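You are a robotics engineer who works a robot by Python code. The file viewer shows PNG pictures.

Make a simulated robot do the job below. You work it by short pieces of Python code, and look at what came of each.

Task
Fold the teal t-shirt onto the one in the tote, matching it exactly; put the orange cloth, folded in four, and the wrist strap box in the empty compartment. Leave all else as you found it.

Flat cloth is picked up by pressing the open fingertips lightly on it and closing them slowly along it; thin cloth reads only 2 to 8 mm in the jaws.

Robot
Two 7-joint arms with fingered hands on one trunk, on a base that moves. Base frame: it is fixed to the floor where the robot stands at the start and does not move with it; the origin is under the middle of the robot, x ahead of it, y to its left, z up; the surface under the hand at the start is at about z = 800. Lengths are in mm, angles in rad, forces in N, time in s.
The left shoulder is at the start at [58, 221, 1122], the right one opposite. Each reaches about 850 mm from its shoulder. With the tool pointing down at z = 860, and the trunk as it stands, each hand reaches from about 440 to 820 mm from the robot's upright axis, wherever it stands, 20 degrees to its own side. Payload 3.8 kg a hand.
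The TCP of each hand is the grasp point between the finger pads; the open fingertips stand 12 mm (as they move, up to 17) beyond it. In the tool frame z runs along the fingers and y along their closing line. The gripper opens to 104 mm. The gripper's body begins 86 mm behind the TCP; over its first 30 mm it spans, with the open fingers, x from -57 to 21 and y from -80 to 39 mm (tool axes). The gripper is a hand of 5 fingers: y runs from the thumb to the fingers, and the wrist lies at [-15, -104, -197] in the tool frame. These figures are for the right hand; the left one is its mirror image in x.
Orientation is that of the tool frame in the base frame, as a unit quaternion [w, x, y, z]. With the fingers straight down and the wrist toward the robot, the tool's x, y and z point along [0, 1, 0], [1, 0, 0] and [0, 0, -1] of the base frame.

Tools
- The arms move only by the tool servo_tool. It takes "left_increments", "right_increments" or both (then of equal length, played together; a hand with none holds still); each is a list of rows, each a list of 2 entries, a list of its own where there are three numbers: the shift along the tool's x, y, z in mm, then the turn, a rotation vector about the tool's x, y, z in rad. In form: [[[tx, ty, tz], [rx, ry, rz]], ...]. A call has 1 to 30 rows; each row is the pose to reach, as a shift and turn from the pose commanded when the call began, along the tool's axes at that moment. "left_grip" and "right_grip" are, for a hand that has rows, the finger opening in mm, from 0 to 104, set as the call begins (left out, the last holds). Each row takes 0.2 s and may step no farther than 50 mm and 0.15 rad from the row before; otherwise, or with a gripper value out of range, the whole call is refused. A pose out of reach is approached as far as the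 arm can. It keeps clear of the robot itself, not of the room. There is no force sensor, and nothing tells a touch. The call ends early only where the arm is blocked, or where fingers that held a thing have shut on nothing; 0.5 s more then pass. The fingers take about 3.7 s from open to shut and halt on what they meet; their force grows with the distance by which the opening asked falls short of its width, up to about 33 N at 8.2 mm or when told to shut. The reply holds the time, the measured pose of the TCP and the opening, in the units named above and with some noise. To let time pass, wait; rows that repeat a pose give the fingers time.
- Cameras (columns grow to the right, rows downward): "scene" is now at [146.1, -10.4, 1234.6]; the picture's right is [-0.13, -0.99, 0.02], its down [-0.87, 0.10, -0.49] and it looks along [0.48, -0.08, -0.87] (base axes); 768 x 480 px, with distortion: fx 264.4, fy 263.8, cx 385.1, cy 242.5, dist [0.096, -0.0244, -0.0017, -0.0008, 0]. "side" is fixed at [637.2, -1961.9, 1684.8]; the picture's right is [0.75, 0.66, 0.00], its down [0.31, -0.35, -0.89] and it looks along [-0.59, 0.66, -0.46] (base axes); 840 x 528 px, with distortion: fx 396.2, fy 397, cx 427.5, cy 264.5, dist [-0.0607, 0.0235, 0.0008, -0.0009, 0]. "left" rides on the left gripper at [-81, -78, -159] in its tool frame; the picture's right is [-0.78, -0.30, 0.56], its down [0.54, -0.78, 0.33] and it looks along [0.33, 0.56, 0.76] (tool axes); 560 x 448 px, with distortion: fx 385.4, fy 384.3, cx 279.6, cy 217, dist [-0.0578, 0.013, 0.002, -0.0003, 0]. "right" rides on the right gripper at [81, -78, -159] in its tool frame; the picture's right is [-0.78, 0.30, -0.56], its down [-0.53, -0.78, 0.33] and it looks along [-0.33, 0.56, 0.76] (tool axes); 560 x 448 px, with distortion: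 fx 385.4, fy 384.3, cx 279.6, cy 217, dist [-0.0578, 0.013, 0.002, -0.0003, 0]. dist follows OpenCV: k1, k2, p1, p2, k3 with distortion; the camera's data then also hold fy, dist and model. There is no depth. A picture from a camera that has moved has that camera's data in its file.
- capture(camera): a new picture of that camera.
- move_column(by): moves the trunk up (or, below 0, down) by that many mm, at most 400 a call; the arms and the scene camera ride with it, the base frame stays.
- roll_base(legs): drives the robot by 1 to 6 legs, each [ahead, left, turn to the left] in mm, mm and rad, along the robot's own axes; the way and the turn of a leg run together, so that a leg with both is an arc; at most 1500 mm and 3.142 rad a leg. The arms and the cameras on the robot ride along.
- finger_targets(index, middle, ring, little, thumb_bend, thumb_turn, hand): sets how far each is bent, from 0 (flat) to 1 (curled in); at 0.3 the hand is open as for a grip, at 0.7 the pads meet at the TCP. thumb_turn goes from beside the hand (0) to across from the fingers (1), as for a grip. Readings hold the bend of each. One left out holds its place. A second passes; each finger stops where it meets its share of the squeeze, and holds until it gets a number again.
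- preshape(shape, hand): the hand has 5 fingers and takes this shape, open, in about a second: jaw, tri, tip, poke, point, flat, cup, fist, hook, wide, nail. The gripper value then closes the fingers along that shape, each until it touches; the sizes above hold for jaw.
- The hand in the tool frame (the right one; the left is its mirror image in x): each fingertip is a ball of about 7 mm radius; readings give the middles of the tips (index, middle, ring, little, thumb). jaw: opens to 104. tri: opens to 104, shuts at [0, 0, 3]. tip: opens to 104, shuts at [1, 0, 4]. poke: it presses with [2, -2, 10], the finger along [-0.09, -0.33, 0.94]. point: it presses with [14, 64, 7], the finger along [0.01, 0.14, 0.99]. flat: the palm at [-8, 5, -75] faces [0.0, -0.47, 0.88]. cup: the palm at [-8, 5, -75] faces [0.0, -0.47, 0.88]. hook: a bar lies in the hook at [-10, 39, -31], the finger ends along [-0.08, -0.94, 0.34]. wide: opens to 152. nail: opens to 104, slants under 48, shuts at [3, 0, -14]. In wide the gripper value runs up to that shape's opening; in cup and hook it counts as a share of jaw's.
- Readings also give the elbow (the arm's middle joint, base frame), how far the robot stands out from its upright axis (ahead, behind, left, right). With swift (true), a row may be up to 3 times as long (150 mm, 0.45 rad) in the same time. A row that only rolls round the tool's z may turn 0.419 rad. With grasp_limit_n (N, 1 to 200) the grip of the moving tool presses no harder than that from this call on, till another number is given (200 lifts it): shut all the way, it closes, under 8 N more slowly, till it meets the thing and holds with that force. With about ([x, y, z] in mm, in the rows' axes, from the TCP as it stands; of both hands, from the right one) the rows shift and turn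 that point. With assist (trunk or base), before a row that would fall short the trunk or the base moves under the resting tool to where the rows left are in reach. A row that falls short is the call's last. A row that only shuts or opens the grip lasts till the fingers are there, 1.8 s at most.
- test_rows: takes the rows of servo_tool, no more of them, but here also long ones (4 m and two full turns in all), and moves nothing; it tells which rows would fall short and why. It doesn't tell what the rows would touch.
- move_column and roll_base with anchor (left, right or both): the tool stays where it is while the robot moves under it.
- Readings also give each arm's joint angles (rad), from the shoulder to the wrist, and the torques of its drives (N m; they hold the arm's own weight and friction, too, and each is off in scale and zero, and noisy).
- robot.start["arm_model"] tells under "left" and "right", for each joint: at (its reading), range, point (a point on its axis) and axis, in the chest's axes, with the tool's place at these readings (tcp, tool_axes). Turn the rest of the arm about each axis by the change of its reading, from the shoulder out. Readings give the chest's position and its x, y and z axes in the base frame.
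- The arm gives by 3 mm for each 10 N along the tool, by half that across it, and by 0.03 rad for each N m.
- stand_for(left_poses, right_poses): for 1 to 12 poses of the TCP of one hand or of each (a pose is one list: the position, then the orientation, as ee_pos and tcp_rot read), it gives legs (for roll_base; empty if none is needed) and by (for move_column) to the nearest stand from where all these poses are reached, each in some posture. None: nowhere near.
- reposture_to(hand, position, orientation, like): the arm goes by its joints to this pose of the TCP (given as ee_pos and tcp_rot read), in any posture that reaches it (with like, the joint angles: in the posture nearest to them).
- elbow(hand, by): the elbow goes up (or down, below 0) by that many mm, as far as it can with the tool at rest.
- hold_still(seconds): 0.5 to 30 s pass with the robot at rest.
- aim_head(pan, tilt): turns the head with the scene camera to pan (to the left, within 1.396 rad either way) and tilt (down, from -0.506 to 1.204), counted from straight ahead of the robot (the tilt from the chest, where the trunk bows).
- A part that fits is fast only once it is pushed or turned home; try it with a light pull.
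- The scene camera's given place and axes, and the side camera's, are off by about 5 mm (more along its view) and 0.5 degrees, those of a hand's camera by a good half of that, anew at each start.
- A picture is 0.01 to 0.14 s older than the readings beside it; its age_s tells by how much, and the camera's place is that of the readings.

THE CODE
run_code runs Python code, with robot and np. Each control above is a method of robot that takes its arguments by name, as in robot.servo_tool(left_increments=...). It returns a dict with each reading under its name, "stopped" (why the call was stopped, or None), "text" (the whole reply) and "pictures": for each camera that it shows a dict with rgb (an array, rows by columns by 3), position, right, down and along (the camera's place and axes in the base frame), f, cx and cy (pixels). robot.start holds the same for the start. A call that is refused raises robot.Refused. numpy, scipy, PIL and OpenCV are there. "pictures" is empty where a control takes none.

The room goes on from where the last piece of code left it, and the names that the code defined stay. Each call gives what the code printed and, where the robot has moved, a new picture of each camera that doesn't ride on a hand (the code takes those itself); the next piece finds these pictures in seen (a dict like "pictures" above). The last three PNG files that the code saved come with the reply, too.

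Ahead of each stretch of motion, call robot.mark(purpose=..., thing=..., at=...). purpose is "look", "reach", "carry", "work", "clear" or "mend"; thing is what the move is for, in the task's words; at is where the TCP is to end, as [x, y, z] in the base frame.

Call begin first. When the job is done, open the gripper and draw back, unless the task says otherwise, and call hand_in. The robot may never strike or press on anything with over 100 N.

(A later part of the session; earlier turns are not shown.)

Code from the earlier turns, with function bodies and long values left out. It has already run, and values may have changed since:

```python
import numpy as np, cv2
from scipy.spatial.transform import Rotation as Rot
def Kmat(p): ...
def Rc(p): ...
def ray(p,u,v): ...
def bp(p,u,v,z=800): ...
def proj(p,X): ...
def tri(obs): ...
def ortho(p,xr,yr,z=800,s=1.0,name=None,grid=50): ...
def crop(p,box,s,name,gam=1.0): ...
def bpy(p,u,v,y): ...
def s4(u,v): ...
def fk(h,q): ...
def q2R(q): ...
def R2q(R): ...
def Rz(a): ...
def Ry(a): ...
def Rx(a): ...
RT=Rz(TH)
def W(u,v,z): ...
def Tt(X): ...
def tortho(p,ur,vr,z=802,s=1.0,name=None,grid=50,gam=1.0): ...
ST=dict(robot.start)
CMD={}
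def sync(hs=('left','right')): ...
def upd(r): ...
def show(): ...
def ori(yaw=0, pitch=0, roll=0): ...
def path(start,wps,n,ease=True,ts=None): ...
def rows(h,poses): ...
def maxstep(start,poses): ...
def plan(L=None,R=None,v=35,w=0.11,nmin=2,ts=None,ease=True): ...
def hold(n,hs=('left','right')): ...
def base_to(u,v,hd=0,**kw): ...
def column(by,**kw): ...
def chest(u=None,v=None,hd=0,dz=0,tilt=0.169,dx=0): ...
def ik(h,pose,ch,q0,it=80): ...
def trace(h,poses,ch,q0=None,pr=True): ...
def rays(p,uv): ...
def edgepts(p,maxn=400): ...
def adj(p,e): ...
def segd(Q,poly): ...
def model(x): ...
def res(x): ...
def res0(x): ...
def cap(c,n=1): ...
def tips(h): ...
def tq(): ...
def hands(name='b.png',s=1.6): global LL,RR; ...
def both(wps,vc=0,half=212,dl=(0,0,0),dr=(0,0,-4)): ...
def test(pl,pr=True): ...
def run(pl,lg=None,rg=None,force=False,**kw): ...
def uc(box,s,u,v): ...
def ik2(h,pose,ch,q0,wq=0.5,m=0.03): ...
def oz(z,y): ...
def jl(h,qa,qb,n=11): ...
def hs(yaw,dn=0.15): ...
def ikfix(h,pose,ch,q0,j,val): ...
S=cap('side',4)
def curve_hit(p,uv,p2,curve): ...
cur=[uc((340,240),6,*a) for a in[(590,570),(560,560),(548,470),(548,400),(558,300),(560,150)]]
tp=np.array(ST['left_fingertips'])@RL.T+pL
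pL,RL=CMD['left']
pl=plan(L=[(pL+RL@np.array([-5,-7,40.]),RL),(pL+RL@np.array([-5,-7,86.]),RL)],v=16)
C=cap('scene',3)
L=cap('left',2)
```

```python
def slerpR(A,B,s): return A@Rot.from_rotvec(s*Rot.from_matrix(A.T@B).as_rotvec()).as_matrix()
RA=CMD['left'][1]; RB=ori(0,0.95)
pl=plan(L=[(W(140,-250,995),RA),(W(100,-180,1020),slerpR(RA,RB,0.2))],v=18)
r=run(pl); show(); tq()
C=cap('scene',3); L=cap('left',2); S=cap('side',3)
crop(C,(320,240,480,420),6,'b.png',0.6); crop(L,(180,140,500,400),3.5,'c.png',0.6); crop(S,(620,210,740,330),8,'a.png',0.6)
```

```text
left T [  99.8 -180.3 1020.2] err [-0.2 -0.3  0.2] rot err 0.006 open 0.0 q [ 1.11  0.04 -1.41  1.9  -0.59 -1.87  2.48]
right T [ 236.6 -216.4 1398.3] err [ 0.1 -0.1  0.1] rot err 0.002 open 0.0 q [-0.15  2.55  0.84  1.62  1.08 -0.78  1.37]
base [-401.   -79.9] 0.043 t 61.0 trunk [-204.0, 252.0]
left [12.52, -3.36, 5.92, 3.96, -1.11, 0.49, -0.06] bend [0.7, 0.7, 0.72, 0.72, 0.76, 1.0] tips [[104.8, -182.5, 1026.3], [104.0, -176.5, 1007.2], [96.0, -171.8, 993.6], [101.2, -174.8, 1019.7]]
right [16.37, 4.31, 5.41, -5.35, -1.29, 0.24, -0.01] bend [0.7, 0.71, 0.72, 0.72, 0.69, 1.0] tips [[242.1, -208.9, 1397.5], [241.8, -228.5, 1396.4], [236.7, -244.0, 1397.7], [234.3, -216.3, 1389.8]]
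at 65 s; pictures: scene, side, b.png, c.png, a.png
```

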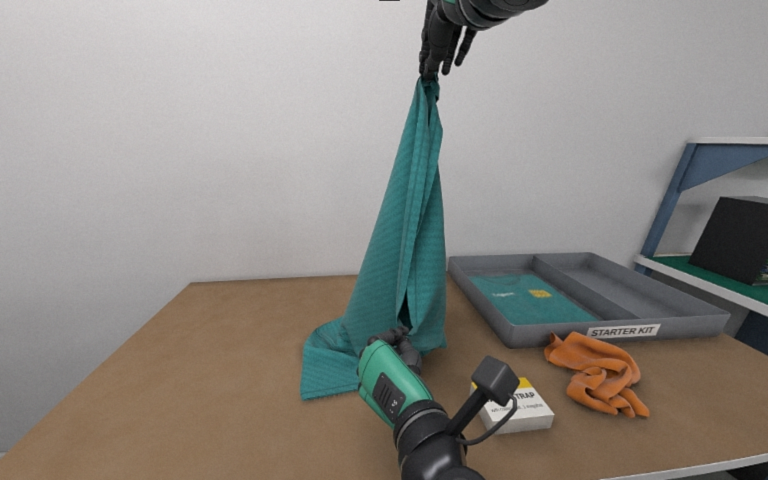

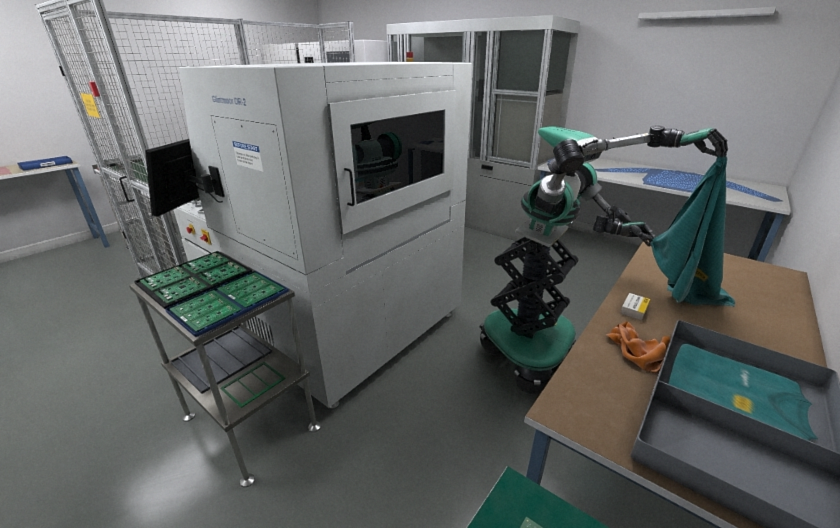

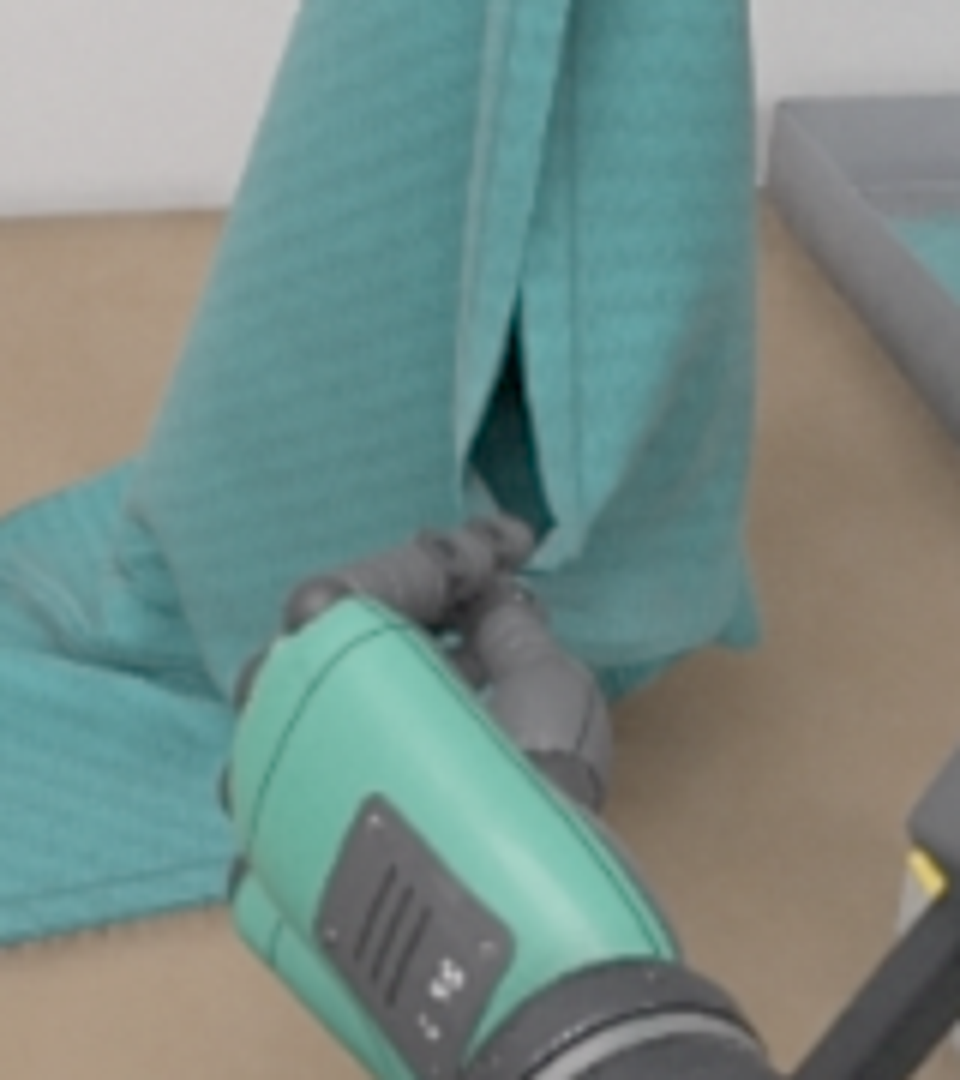

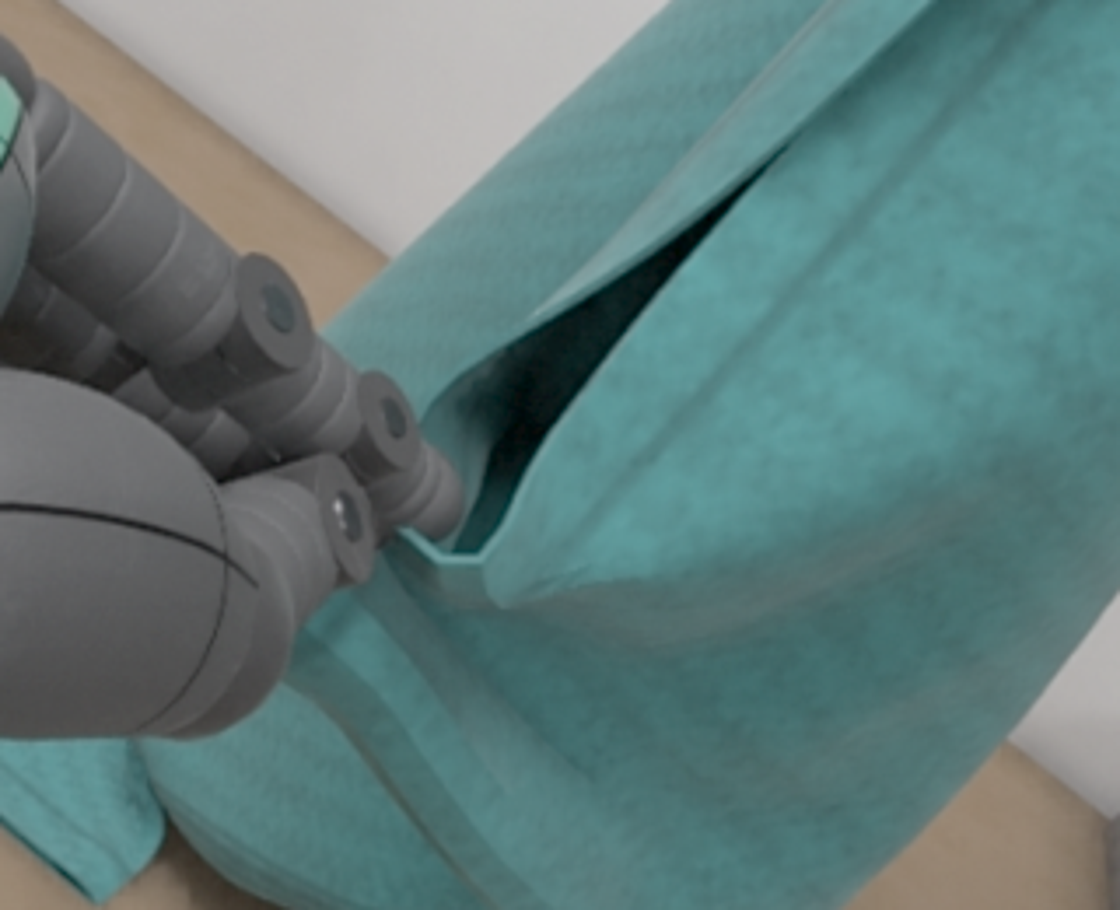

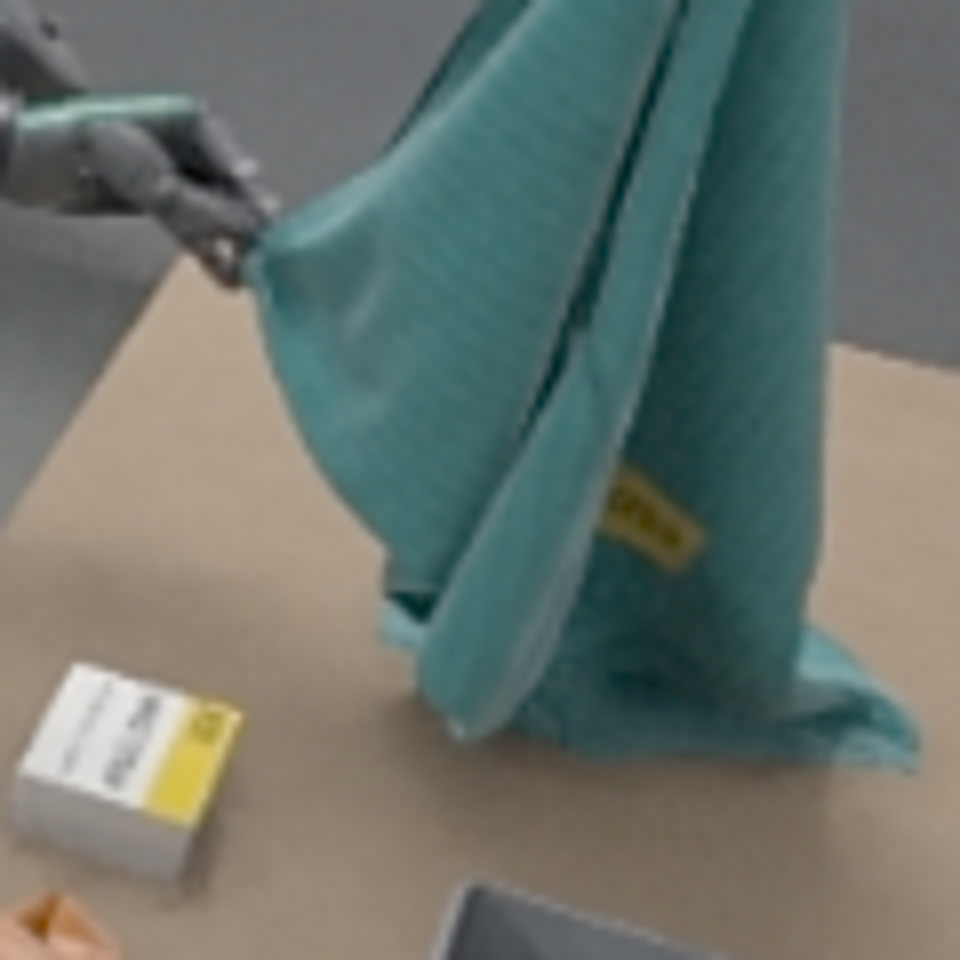

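```python
RA=CMD['left'][1]
pl=plan(L=[(W(95,-70,1060),slerpR(RA,RB,0.25)),(W(115,40,1150),slerpR(RA,RB,0.5))],v=24)
r=run(pl,grasp_limit_n=14); show(); tq(); print(ST['left_fingertips'])
L=cap('left',2); crop(L,(180,140,500,400),3.5,'c.png',0.6)
```

```text
left T [ 114.8   40.9 1150.1] err [-0.2  0.9  0.1] rot err 0.003 open 0.0 q [ 1.23  0.78 -0.93  2.45 -0.05 -1.6   1.72]
right T [ 236.5 -216.3 1398.1] err [ 0.   0.  -0.1] rot err 0.002 open 0.0 q [-0.15  2.55  0.84  1.62  1.08 -0.78  1.37]
base [-401.   -79.9] 0.043 t 72.0 trunk [-204.0, 252.0]
left [11.26, 1.72, 6.45, 1.41, -1.05, 0.49, -0.07] bend [0.72, 0.66, 0.72, 0.72, 0.7, 1.0] tips [[115.2, 35.7, 1148.1], [123.9, 54.4, 1142.3], [112.2, 63.2, 1133.1], [114.7, 48.0, 1149.0]]
right [16.6, 3.55, 5.58, -5.45, -1.16, 0.29, -0.07] bend [0.7, 0.71, 0.72, 0.72, 0.69, 1.0] tips [[242.0, -208.8, 1397.3], [241.7, -228.4, 1396.2], [236.6, -243.9, 1397.5], [234.2, -216.2, 1389.6]]
[[-3.2, -3.8, 2.6], [14.7, 6.6, 8.1], [28.1, -1.5, 0.7], [42.3, 1.2, -12.1], [6.4, 2.8, -1.3]]
at 73 s; pictures: scene, side, c.png
```

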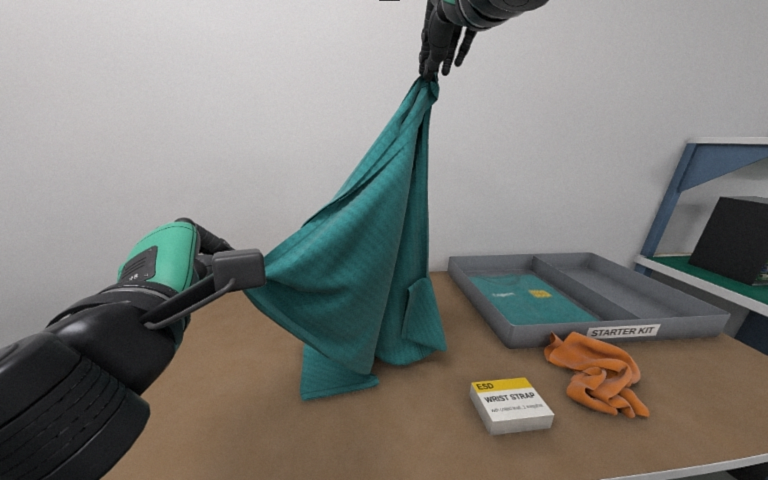

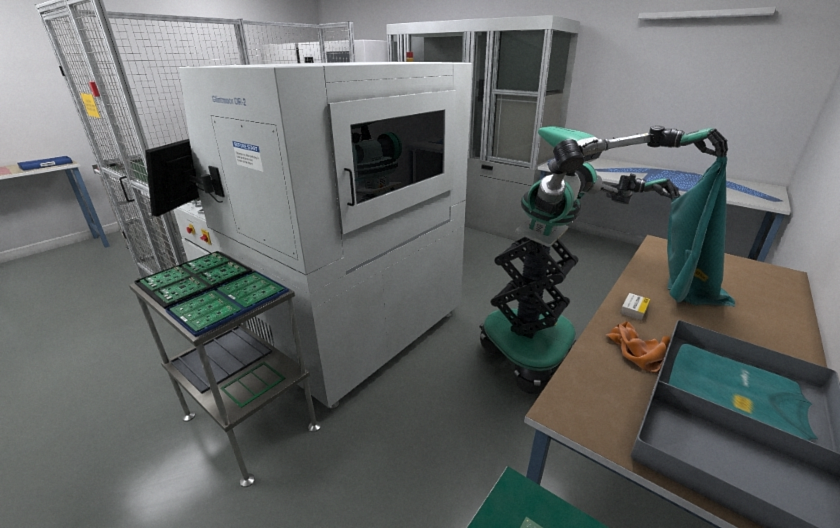

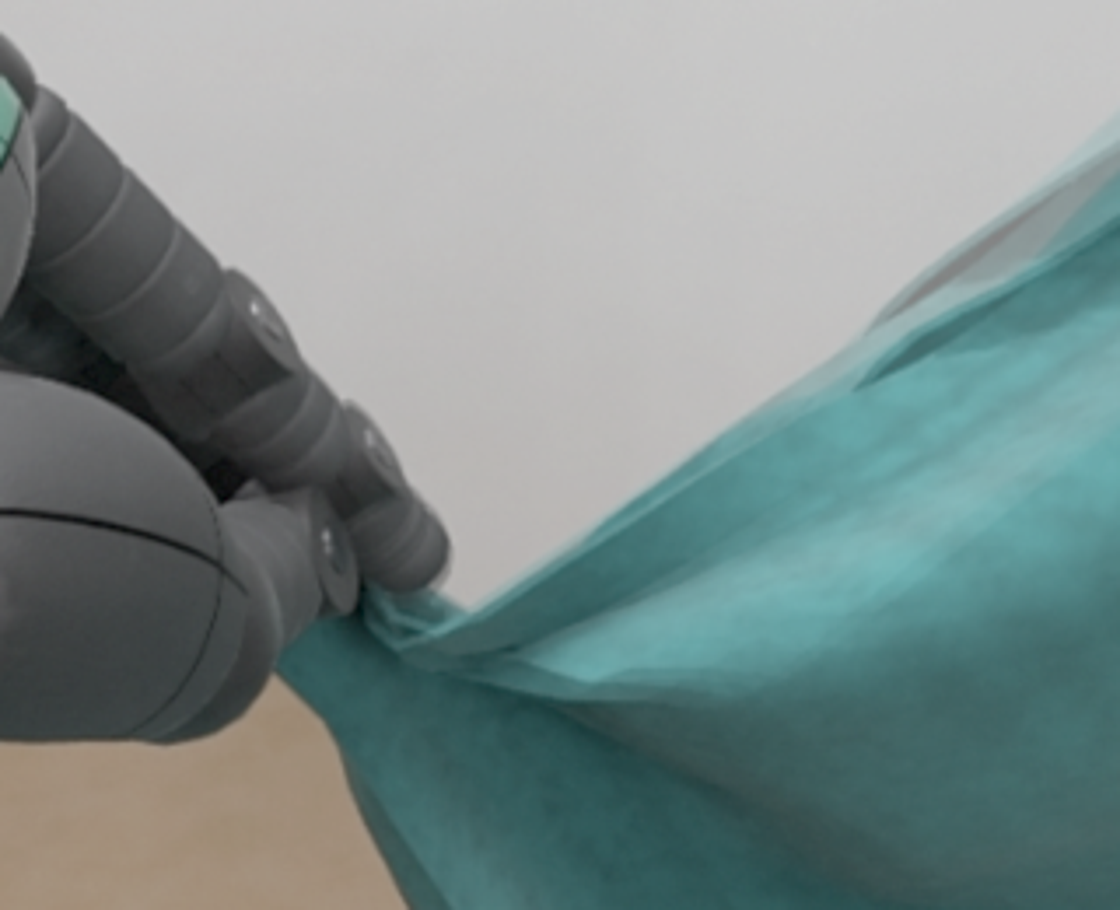

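```python
robot.mark(purpose='work',thing='teal t-shirt (turn it face down)',at=W(610,-142,825).tolist())
RA=CMD['left'][1]; RB=ori(0,0.95)
pl=plan(L=[(W(115,115,1290),slerpR(RA,RB,0.6)),(W(110,165,1500),RB)],R=[(W(185,-240,1420),RB),(W(115,-265,1460),RB)],v=26,ts=[0,0.45,1])
print([round(np.linalg.norm(a[0]-b[0])) for a,b in zip(pl['left'],pl['right'])])
r=run(pl); show(); tq(); print(ST['left_fingertips'])
L=cap('left',1); crop(L,(180,140,500,400),3,'c.png',0.6)
S=cap('side',2); crop(S,(560,60,800,360),4,'a.png',0.7)
```

```text
[377, 376, 376, 376, 377, 378, 380, 382, 384, 387, 390, 394, 399, 405, 411, 418, 424, 428, 431, 432]
left T [ 110.8  164.7 1499.9] err [ 0.8 -0.3 -0.1] rot err 0.003 open 0.0 q [ 2.13  0.68 -0.66  1.6   0.79 -1.49  0.52]
right T [ 114.9 -264.  1460.5] err [-0.1  1.   0.5] rot err 0.003 open 0.0 q [ 0.05  2.26  1.03  1.8   1.27 -1.01  1.05]
base [-401.   -79.9] 0.043 t 78.6 trunk [-204.0, 252.0]
left [11.85, -0.43, 4.02, 0.13, -1.01, 1.19, -0.1] bend [0.74, 0.66, 0.72, 0.72, 0.7, 1.0] tips [[106.4, 160.7, 1493.9], [121.3, 179.4, 1500.5], [110.6, 192.8, 1498.2], [111.4, 171.2, 1502.9]]
right [11.04, 7.21, 4.39, -5.24, -1.37, 0.25, -0.11] bend [0.7, 0.71, 0.72, 0.72, 0.69, 1.0] tips [[120.2, -256.4, 1459.7], [120.2, -276.0, 1458.7], [115.3, -291.6, 1459.9], [112.4, -264.4, 1453.3]]
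[[-4.0, -7.5, -0.1], [14.7, 6.6, 8.1], [28.1, -1.5, 0.7], [42.3, 1.2, -12.1], [6.4, 2.8, -1.3]]
at 81 s; pictures: scene, side, c.png, a.png
```

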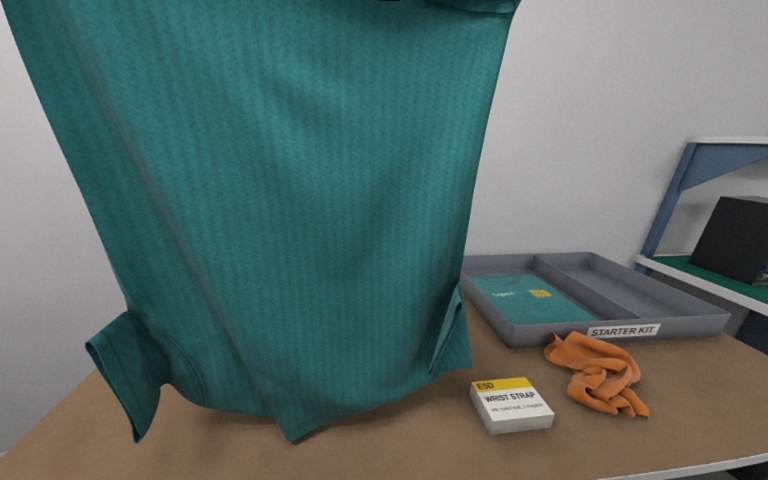

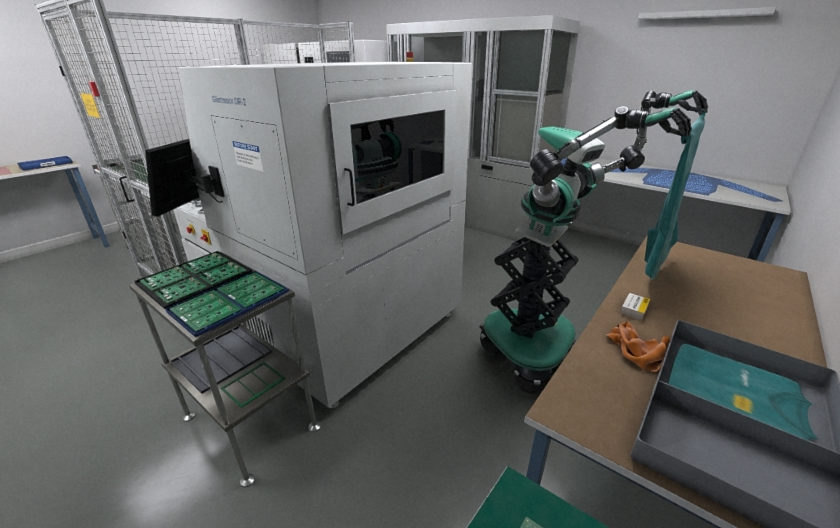

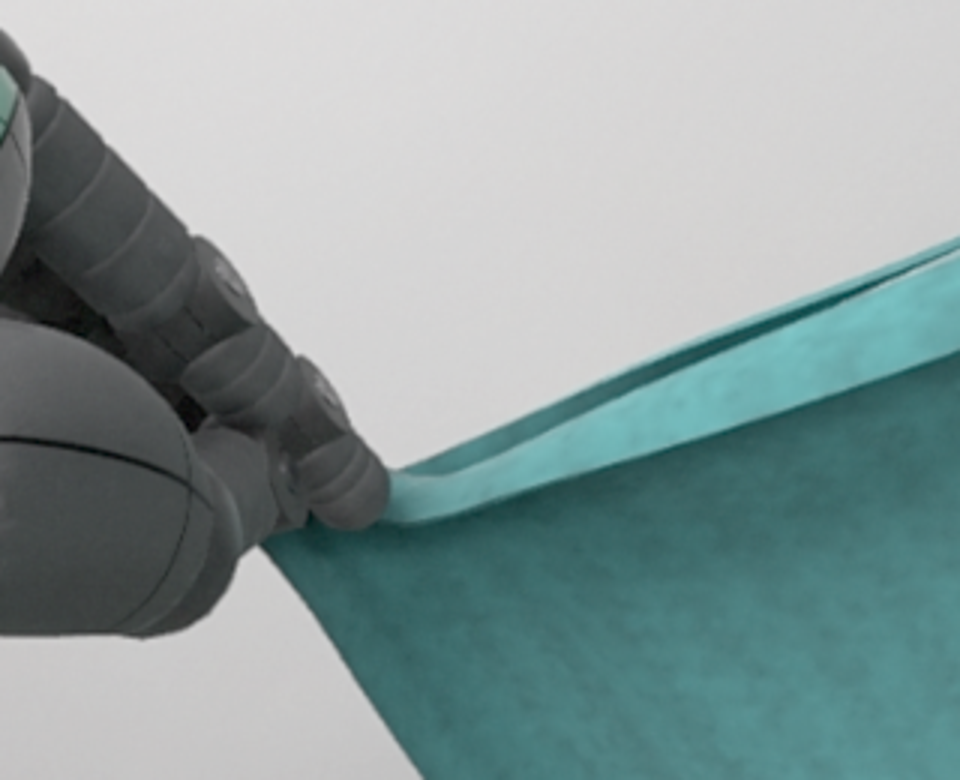

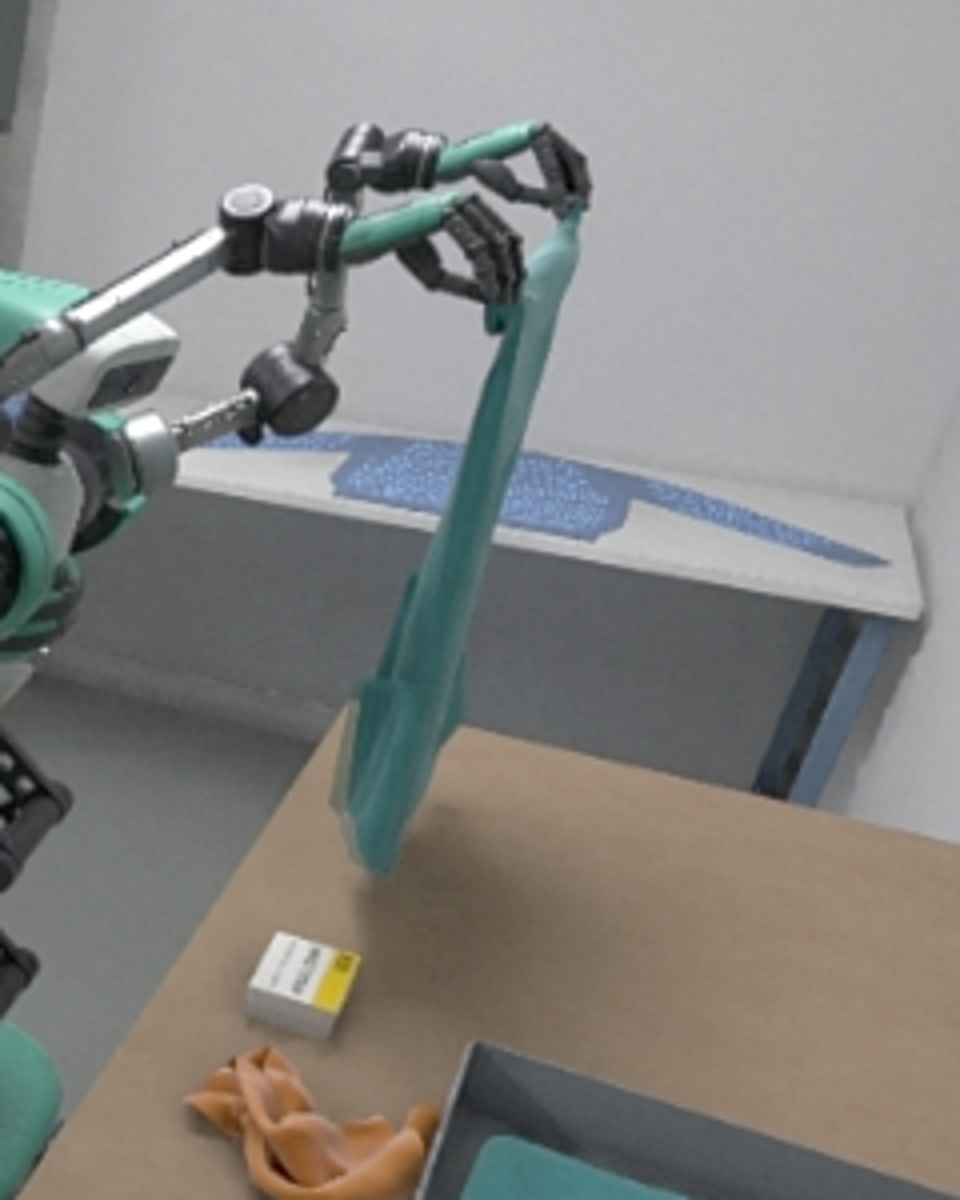

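```python
r=base_to(-560,66,0.0); show(); tq()
r=robot.aim_head(pan=0,tilt=0.55); upd(r)
C=cap('scene',2)
def bpu(p,uv,u):
    d=RT.T@ray(p,*uv); o=Tt(p['position']); return o+d*(u-o[0])/d[0]
crop(C,(0,0,768,480),1.8,'b.png',0.7)
S=cap('side',2); crop(S,(520,60,760,360),4,'a.png',0.7)
```

```text
left T [ -40.3  288.7 1499.8] err [0. 0. 0.] rot err 0.0 open 0.0 q [ 2.13  0.68 -0.66  1.6   0.79 -1.49  0.52]
right T [ -55.7 -140.2 1460.2] err [0. 0. 0.] rot err 0.0 open 0.0 q [ 0.05  2.26  1.03  1.8   1.27 -1.01  1.05]
base [-563.3   71.3] -0.003 t 86.3 trunk [-204.0, 253.0]
left [11.8, 0.03, 4.59, -0.64, -1.01, 1.03, -0.11] bend [0.74, 0.66, 0.72, 0.72, 0.7, 1.0] tips [[-45.0, 284.9, 1493.8], [-29.2, 302.9, 1500.4], [-39.4, 316.8, 1498.2], [-39.5, 295.1, 1502.8]]
right [10.73, 6.69, 4.61, -5.11, -1.48, 0.36, -0.07] bend [0.7, 0.71, 0.72, 0.72, 0.69, 1.0] tips [[-50.0, -132.8, 1459.4], [-50.9, -152.4, 1458.4], [-56.6, -167.8, 1459.6], [-58.3, -140.5, 1453.0]]
at 91 s; pictures: scene, side, b.png, a.png
```

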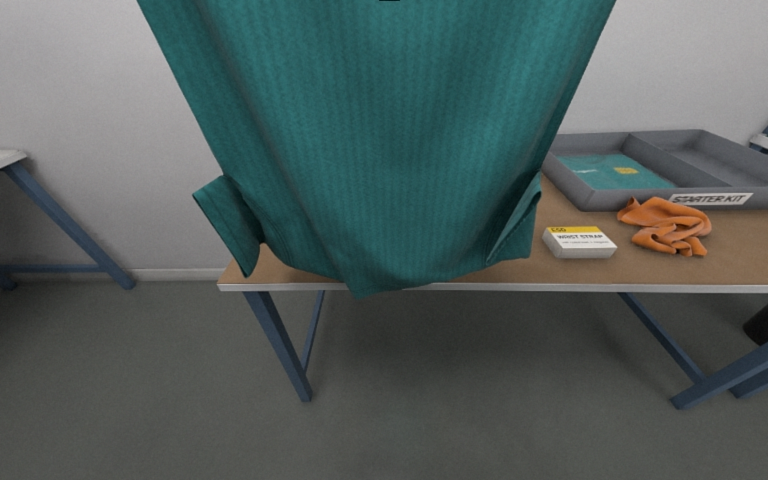

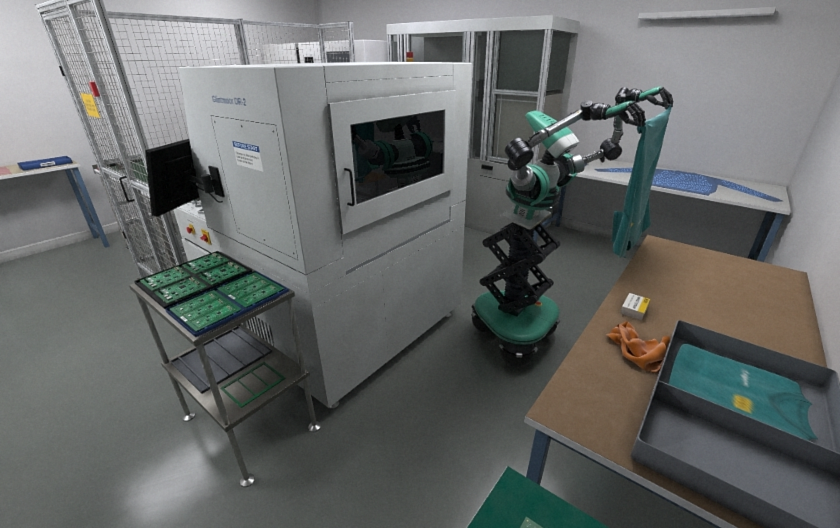

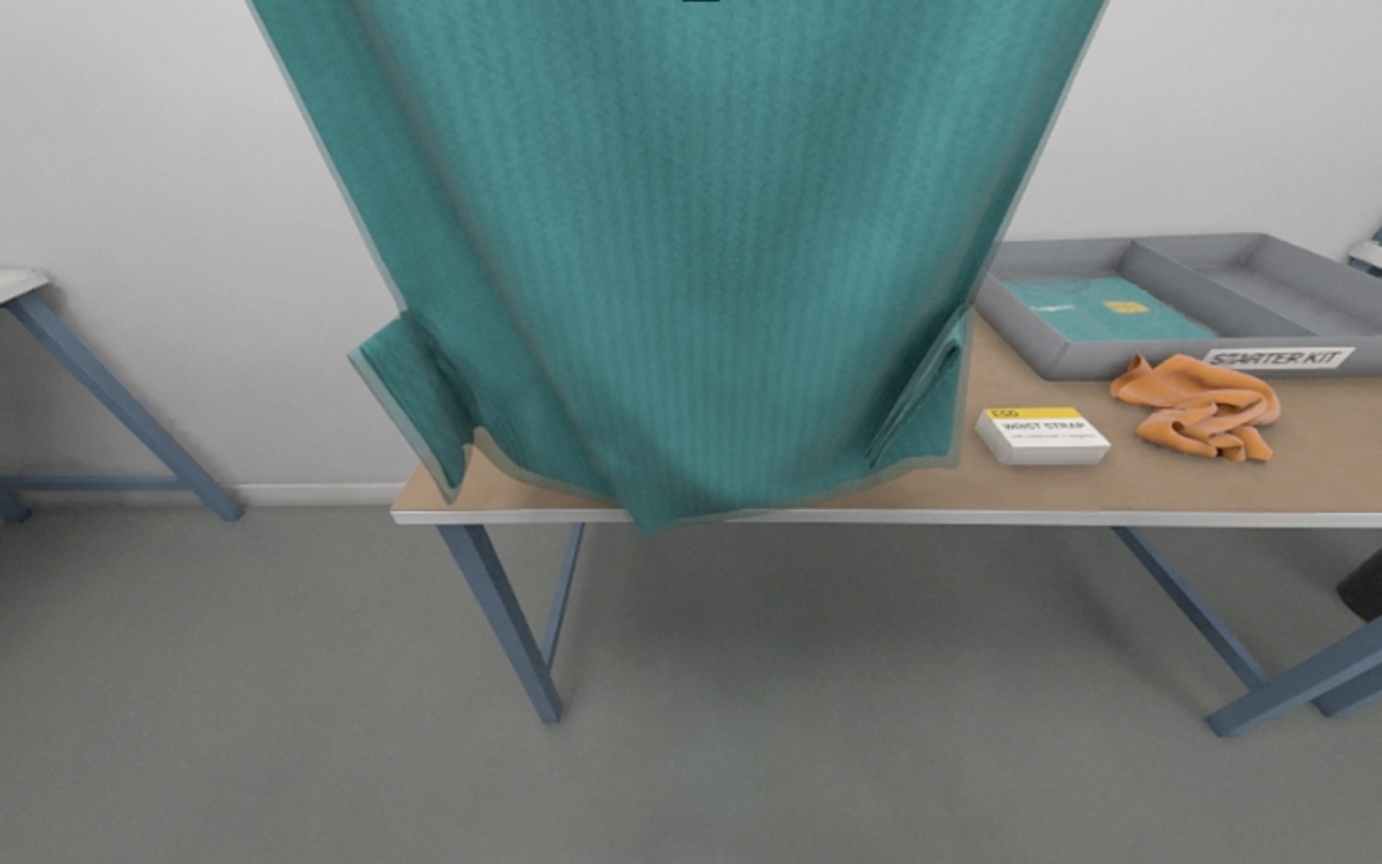

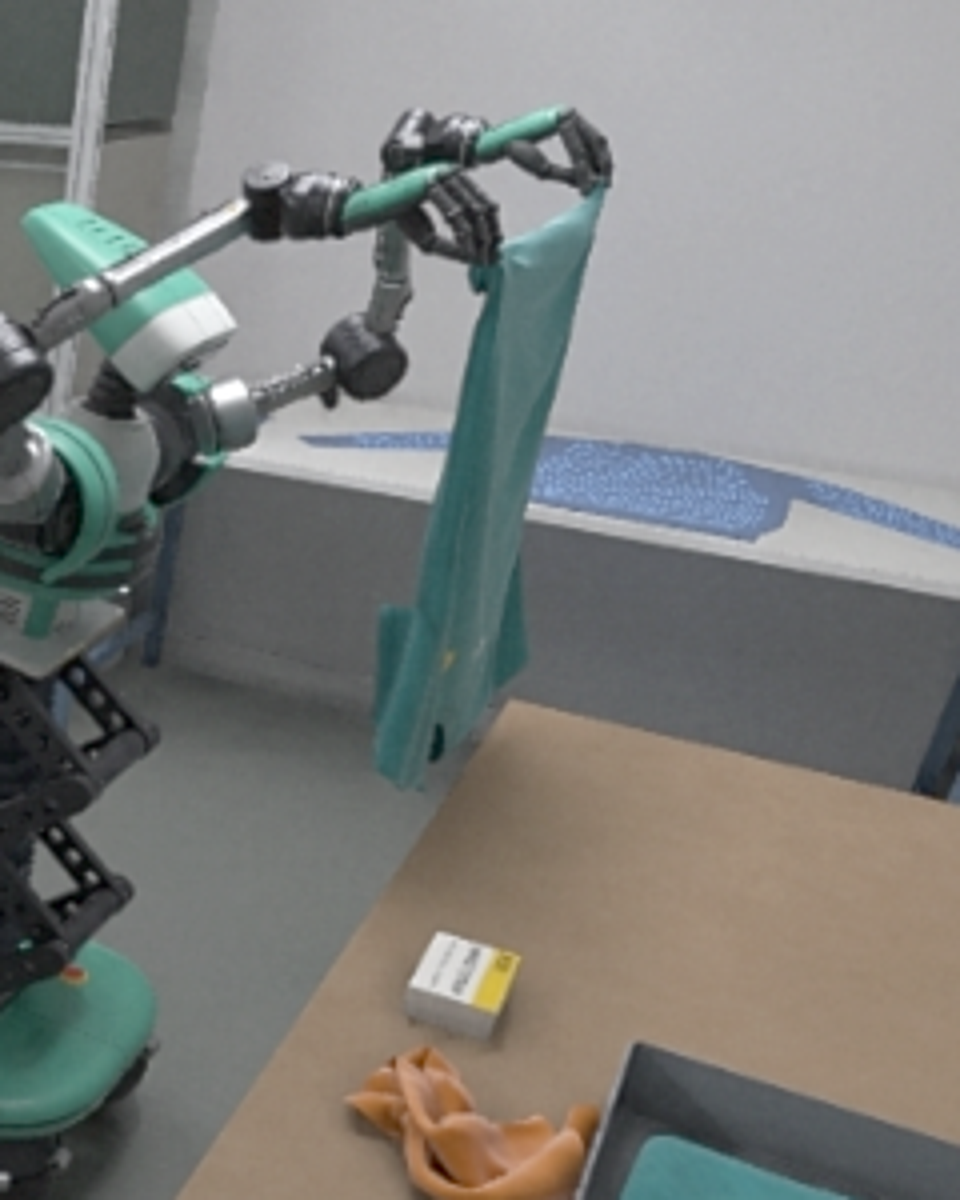

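```python
C=cap('scene',1); S=cap('side',1)
for nm,a,b in[('left bulge',(480,428),(525,665)),('left armpit',(405,312),(520,575)),('collar L',(648,530),(420,790)),('r sleeve corner',(965,330),(382,608))]:
    X,rs=tri([(C,*uc((0,0),1.8,*a)),(S,*uc((520,60),4,*b))]); print(nm,Tt(X).round(),np.round(rs,1))
for nm,a in[('left armpit',(405,312)),('right armpit',(972,305)),('collar L',(648,530))]: print(nm,bpu(C,uc((0,0),1.8,*a),-48).round())
crop(S,(590,170,680,280),9,'a.png',0.7); crop(C,(170,150,600,320),3,'b.png',0.6)
```

```text
left bulge [ 24. 314. 912.] [2.9 2.9]
left armpit [  -5.  318. 1047.] [22.2 22.2]
collar L [-32. 125. 786.] [8.2 8.2]
r sleeve corner [ -83. -128. 1092.] [2.6 2.6]
left armpit [ -48.  294. 1092.]
right armpit [ -48. -145. 1097.]
collar L [-48. 124. 819.]
at 94 s; pictures: a.png, b.png
```

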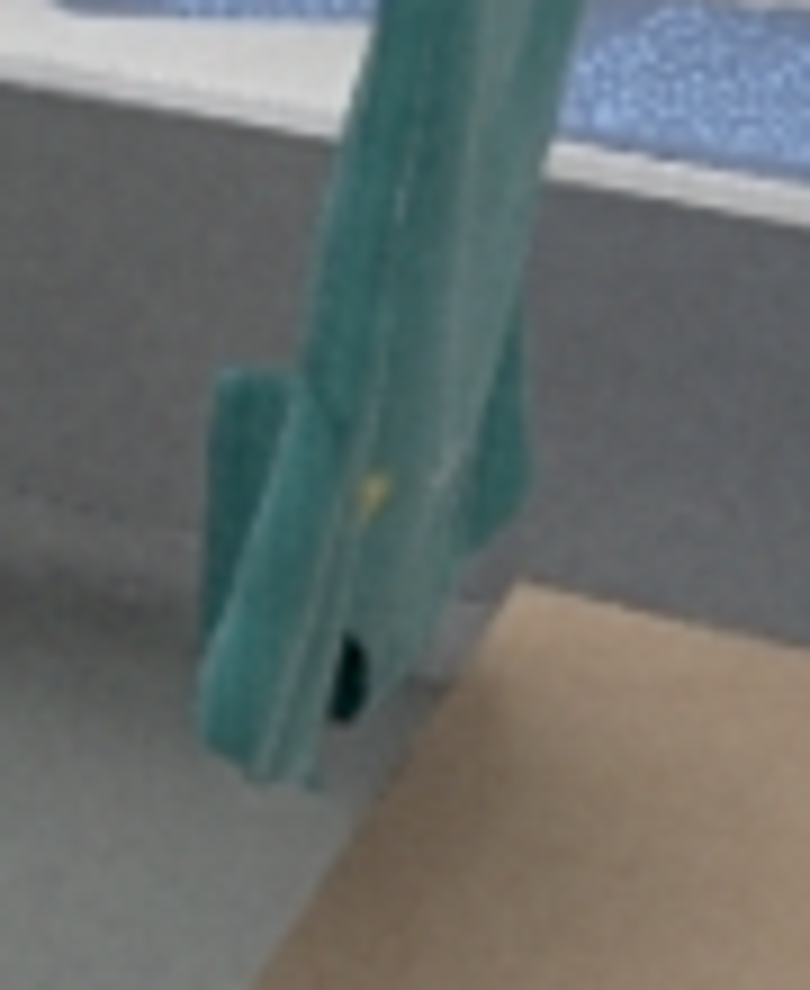

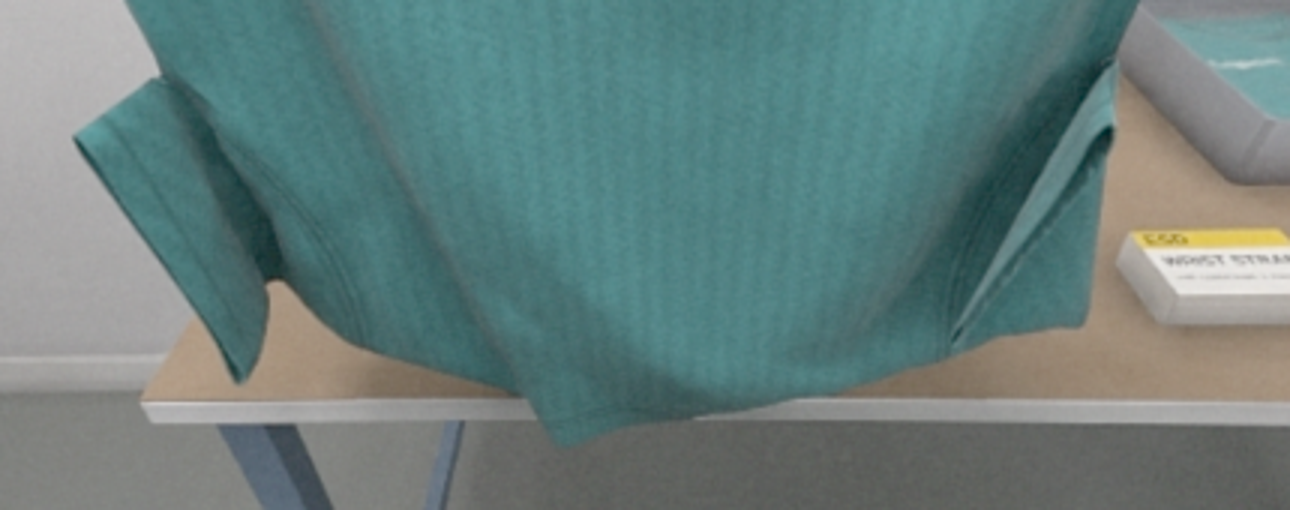

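```python
pl=plan(L=[(W(-88,293,1490),ori(0,0.95))],R=[(W(-92,-143,1450),ori(0,0.95))],v=10)
r=run(pl)
r=column(-150); show(); tq()
print(ST['chest position'],ST['chest axes'],ST['stands out'],Tt(ST['chest position']))
S=cap('side',2); crop(S,(450,100,700,390),4,'a.png',0.6)
```

```text
left T [ -91.2  292.6 1342.3] err [0. 0. 0.] rot err 0.0 open 0.0 q [ 2.42  0.47 -0.33  1.72  0.6  -1.93  0.4 ]
right T [ -95.4 -142.4 1303.3] err [0. 0. 0.] rot err 0.0 open 0.0 q [ 0.66  2.22  0.92  1.9   1.53 -1.08  0.94]
base [-563.3   71.3] -0.003 t 99.5 trunk [-54.0, 403.0]
left [9.6, -0.11, 2.35, -1.0, -0.8, 1.13, -0.1] bend [0.74, 0.66, 0.72, 0.72, 0.7, 1.0] tips [[-95.6, 288.7, 1336.3], [-80.7, 307.3, 1343.0], [-91.3, 320.7, 1340.6], [-90.6, 299.0, 1345.3]]
right [4.96, 7.56, 2.39, -4.88, -1.41, 0.47, -0.05] bend [0.7, 0.71, 0.72, 0.72, 0.69, 1.0] tips [[-90.0, -134.8, 1302.6], [-90.1, -154.4, 1301.4], [-95.2, -170.0, 1302.6], [-97.9, -142.8, 1296.1]]
[-231.2, -14.3, 957.4] [[0.9114, 0.0598, -0.4073], [-0.0655, 0.9979, 0.0], [0.4064, 0.0267, 0.9133]] [500.0, 370.0, 420.0, 520.0] [-476.67220557   69.80930052  957.4       ]
at 101 s; pictures: scene, side, a.png
```

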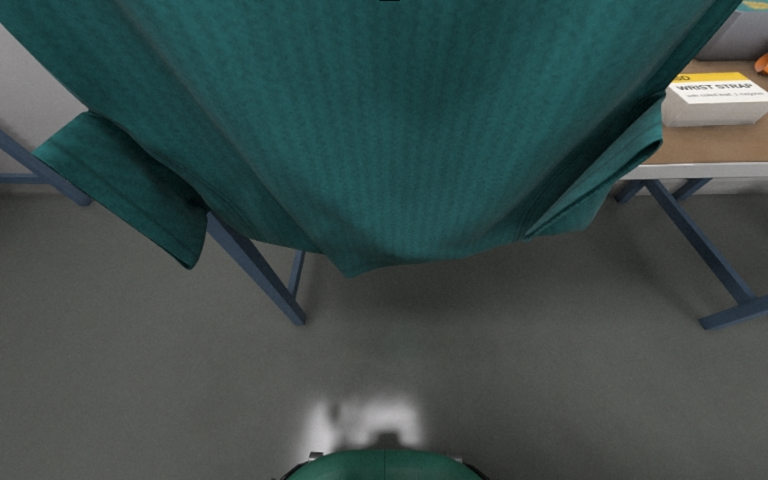

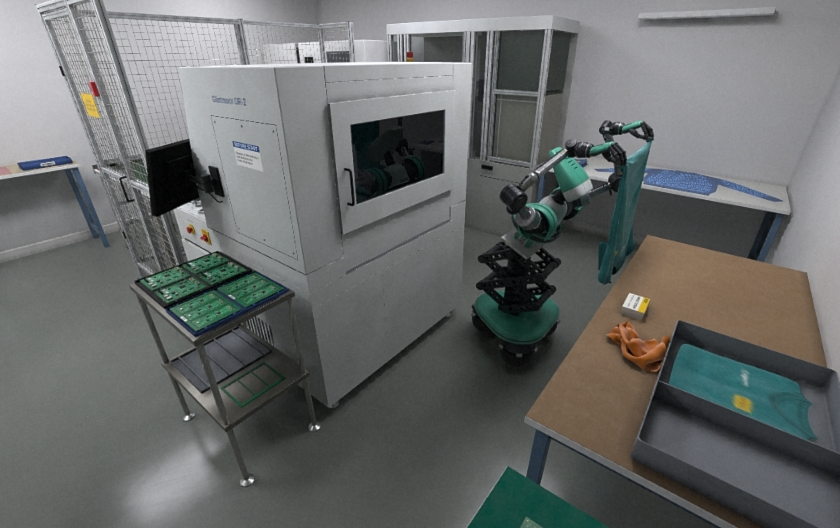

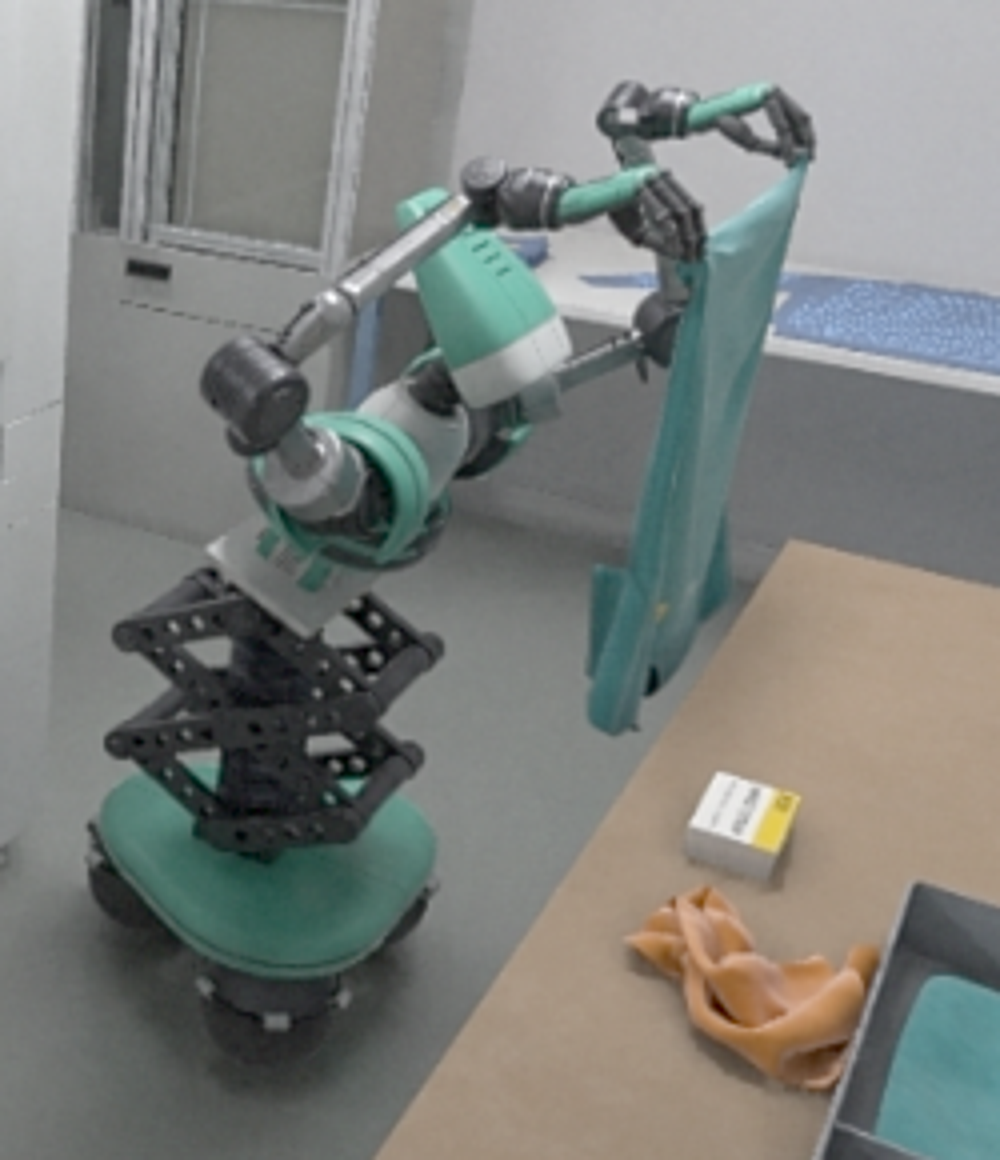

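```python
def lay(pts):
    L=[];R=[]
    for u,z,p,ang in pts:   # right pinch at (u,z); the left one leads by 44 mm along the cloth (ang from vertical)
        R.append((W(u,-143,z),ori(0,p))); L.append((W(u+44*np.sin(ang),293,z+44*np.cos(ang)-2),ori(0,p)))
    return dict(L=L,R=R)
A=[(-70,1180,0.85,0),(-5,1060,0.7,0.1),(90,985,0.6,0.6),(170,950,0.55,1.0)]
pl=plan(**lay(A),v=24); test(pl)
for x in(800,820,840,860):
  for p in(0.35,0.55):
    print(x,p,end=' '); test(plan(**lay(A+[(x-563,825,p,1.57)]),v=40))
```

```text
test(29 rows): ['every row is in reach']
800 0.35 test(26 rows): ['every row is in reach']
800 0.55 test(24 rows): ['every row is in reach']
820 0.35 test(25 rows): ['every row is in reach']
820 0.55 test(24 rows): ['every row is in reach']
840 0.35 test(25 rows): ['every row is in reach']
840 0.55 test(25 rows): ['every row is in reach']
860 0.35 test(25 rows): ['right hand would fall short: row 24, 25 (row 24: joint 2 at its end (1 is at the shoulder); short by 11.0 mm and 0.017 rad; another posture of the arm reaches the last pose; with assist the robot looks for a place from which the rows are in reach)']
860 0.55 test(26 rows): ['every row is in reach']
at 101 s; pictures: scene, side
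```

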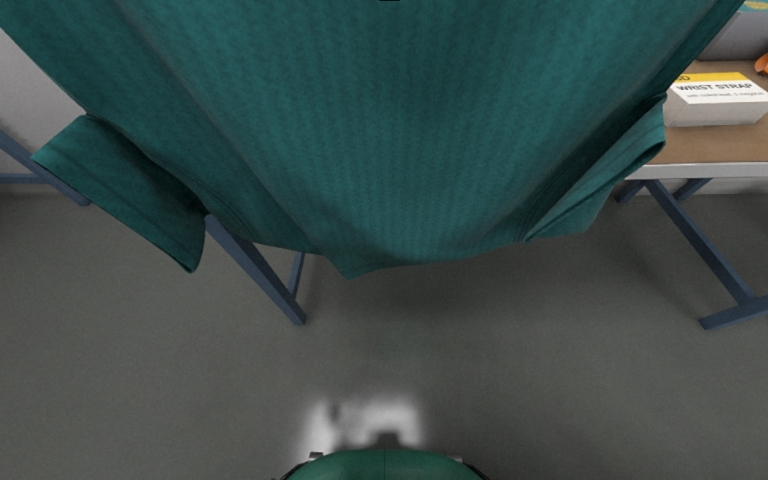

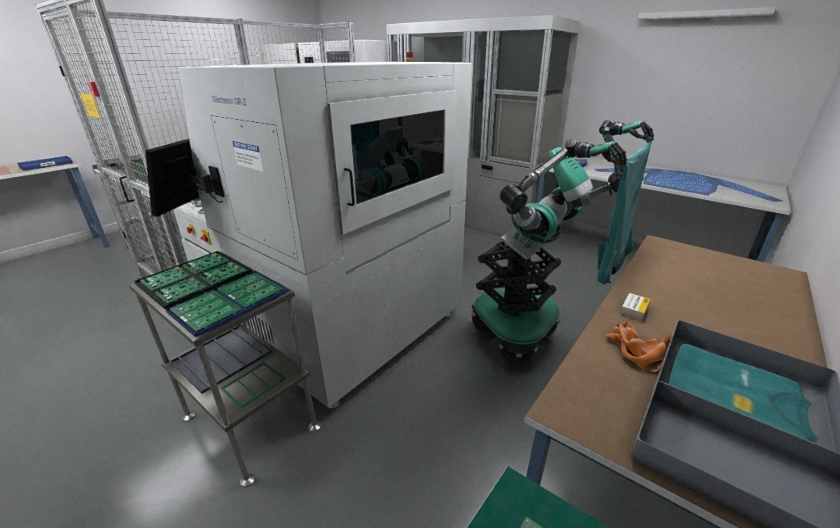

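```python
r=run(pl); show(); tq(); print(Tt(ST['left_elbow']),Tt(ST['right_elbow']))
S=cap('side',1); crop(S,(470,150,740,390),4,'a.png',0.6)
```

```text
left T [209.3 295.3 969. ] err [ 2.3  2.3 -2.8] rot err 0.003 open 0.0 q [ 1.7   0.7  -0.75  1.59  0.6  -1.21  0.6 ]
right T [ 172.4 -143.1  947.2] err [ 2.4 -0.1 -2.8] rot err 0.006 open 0.0 q [-0.21  2.37  0.72  1.78  0.96 -0.66  1.4 ]
base [-563.2   71.3] -0.003 t 107.6 trunk [-54.0, 403.0]
left [16.9, 2.35, 7.53, 1.75, -1.23, 0.93, -0.14] bend [0.74, 0.66, 0.72, 0.72, 0.7, 1.0] tips [[201.3, 291.5, 964.7], [219.1, 310.1, 965.6], [208.3, 323.4, 967.7], [212.4, 302.7, 970.7]]
right [20.02, 4.1, 6.42, -4.78, -1.33, -0.3, -0.07] bend [0.7, 0.71, 0.72, 0.72, 0.7, 1.0] tips [[177.0, -135.1, 945.1], [177.1, -154.4, 945.0], [172.6, -170.7, 946.5], [167.8, -143.9, 942.0]]
[-207.16382203  464.53715766  897.        ] [-289.80020077 -341.59761948 1108.9       ]
at 108 s; pictures: scene, side, a.png
```

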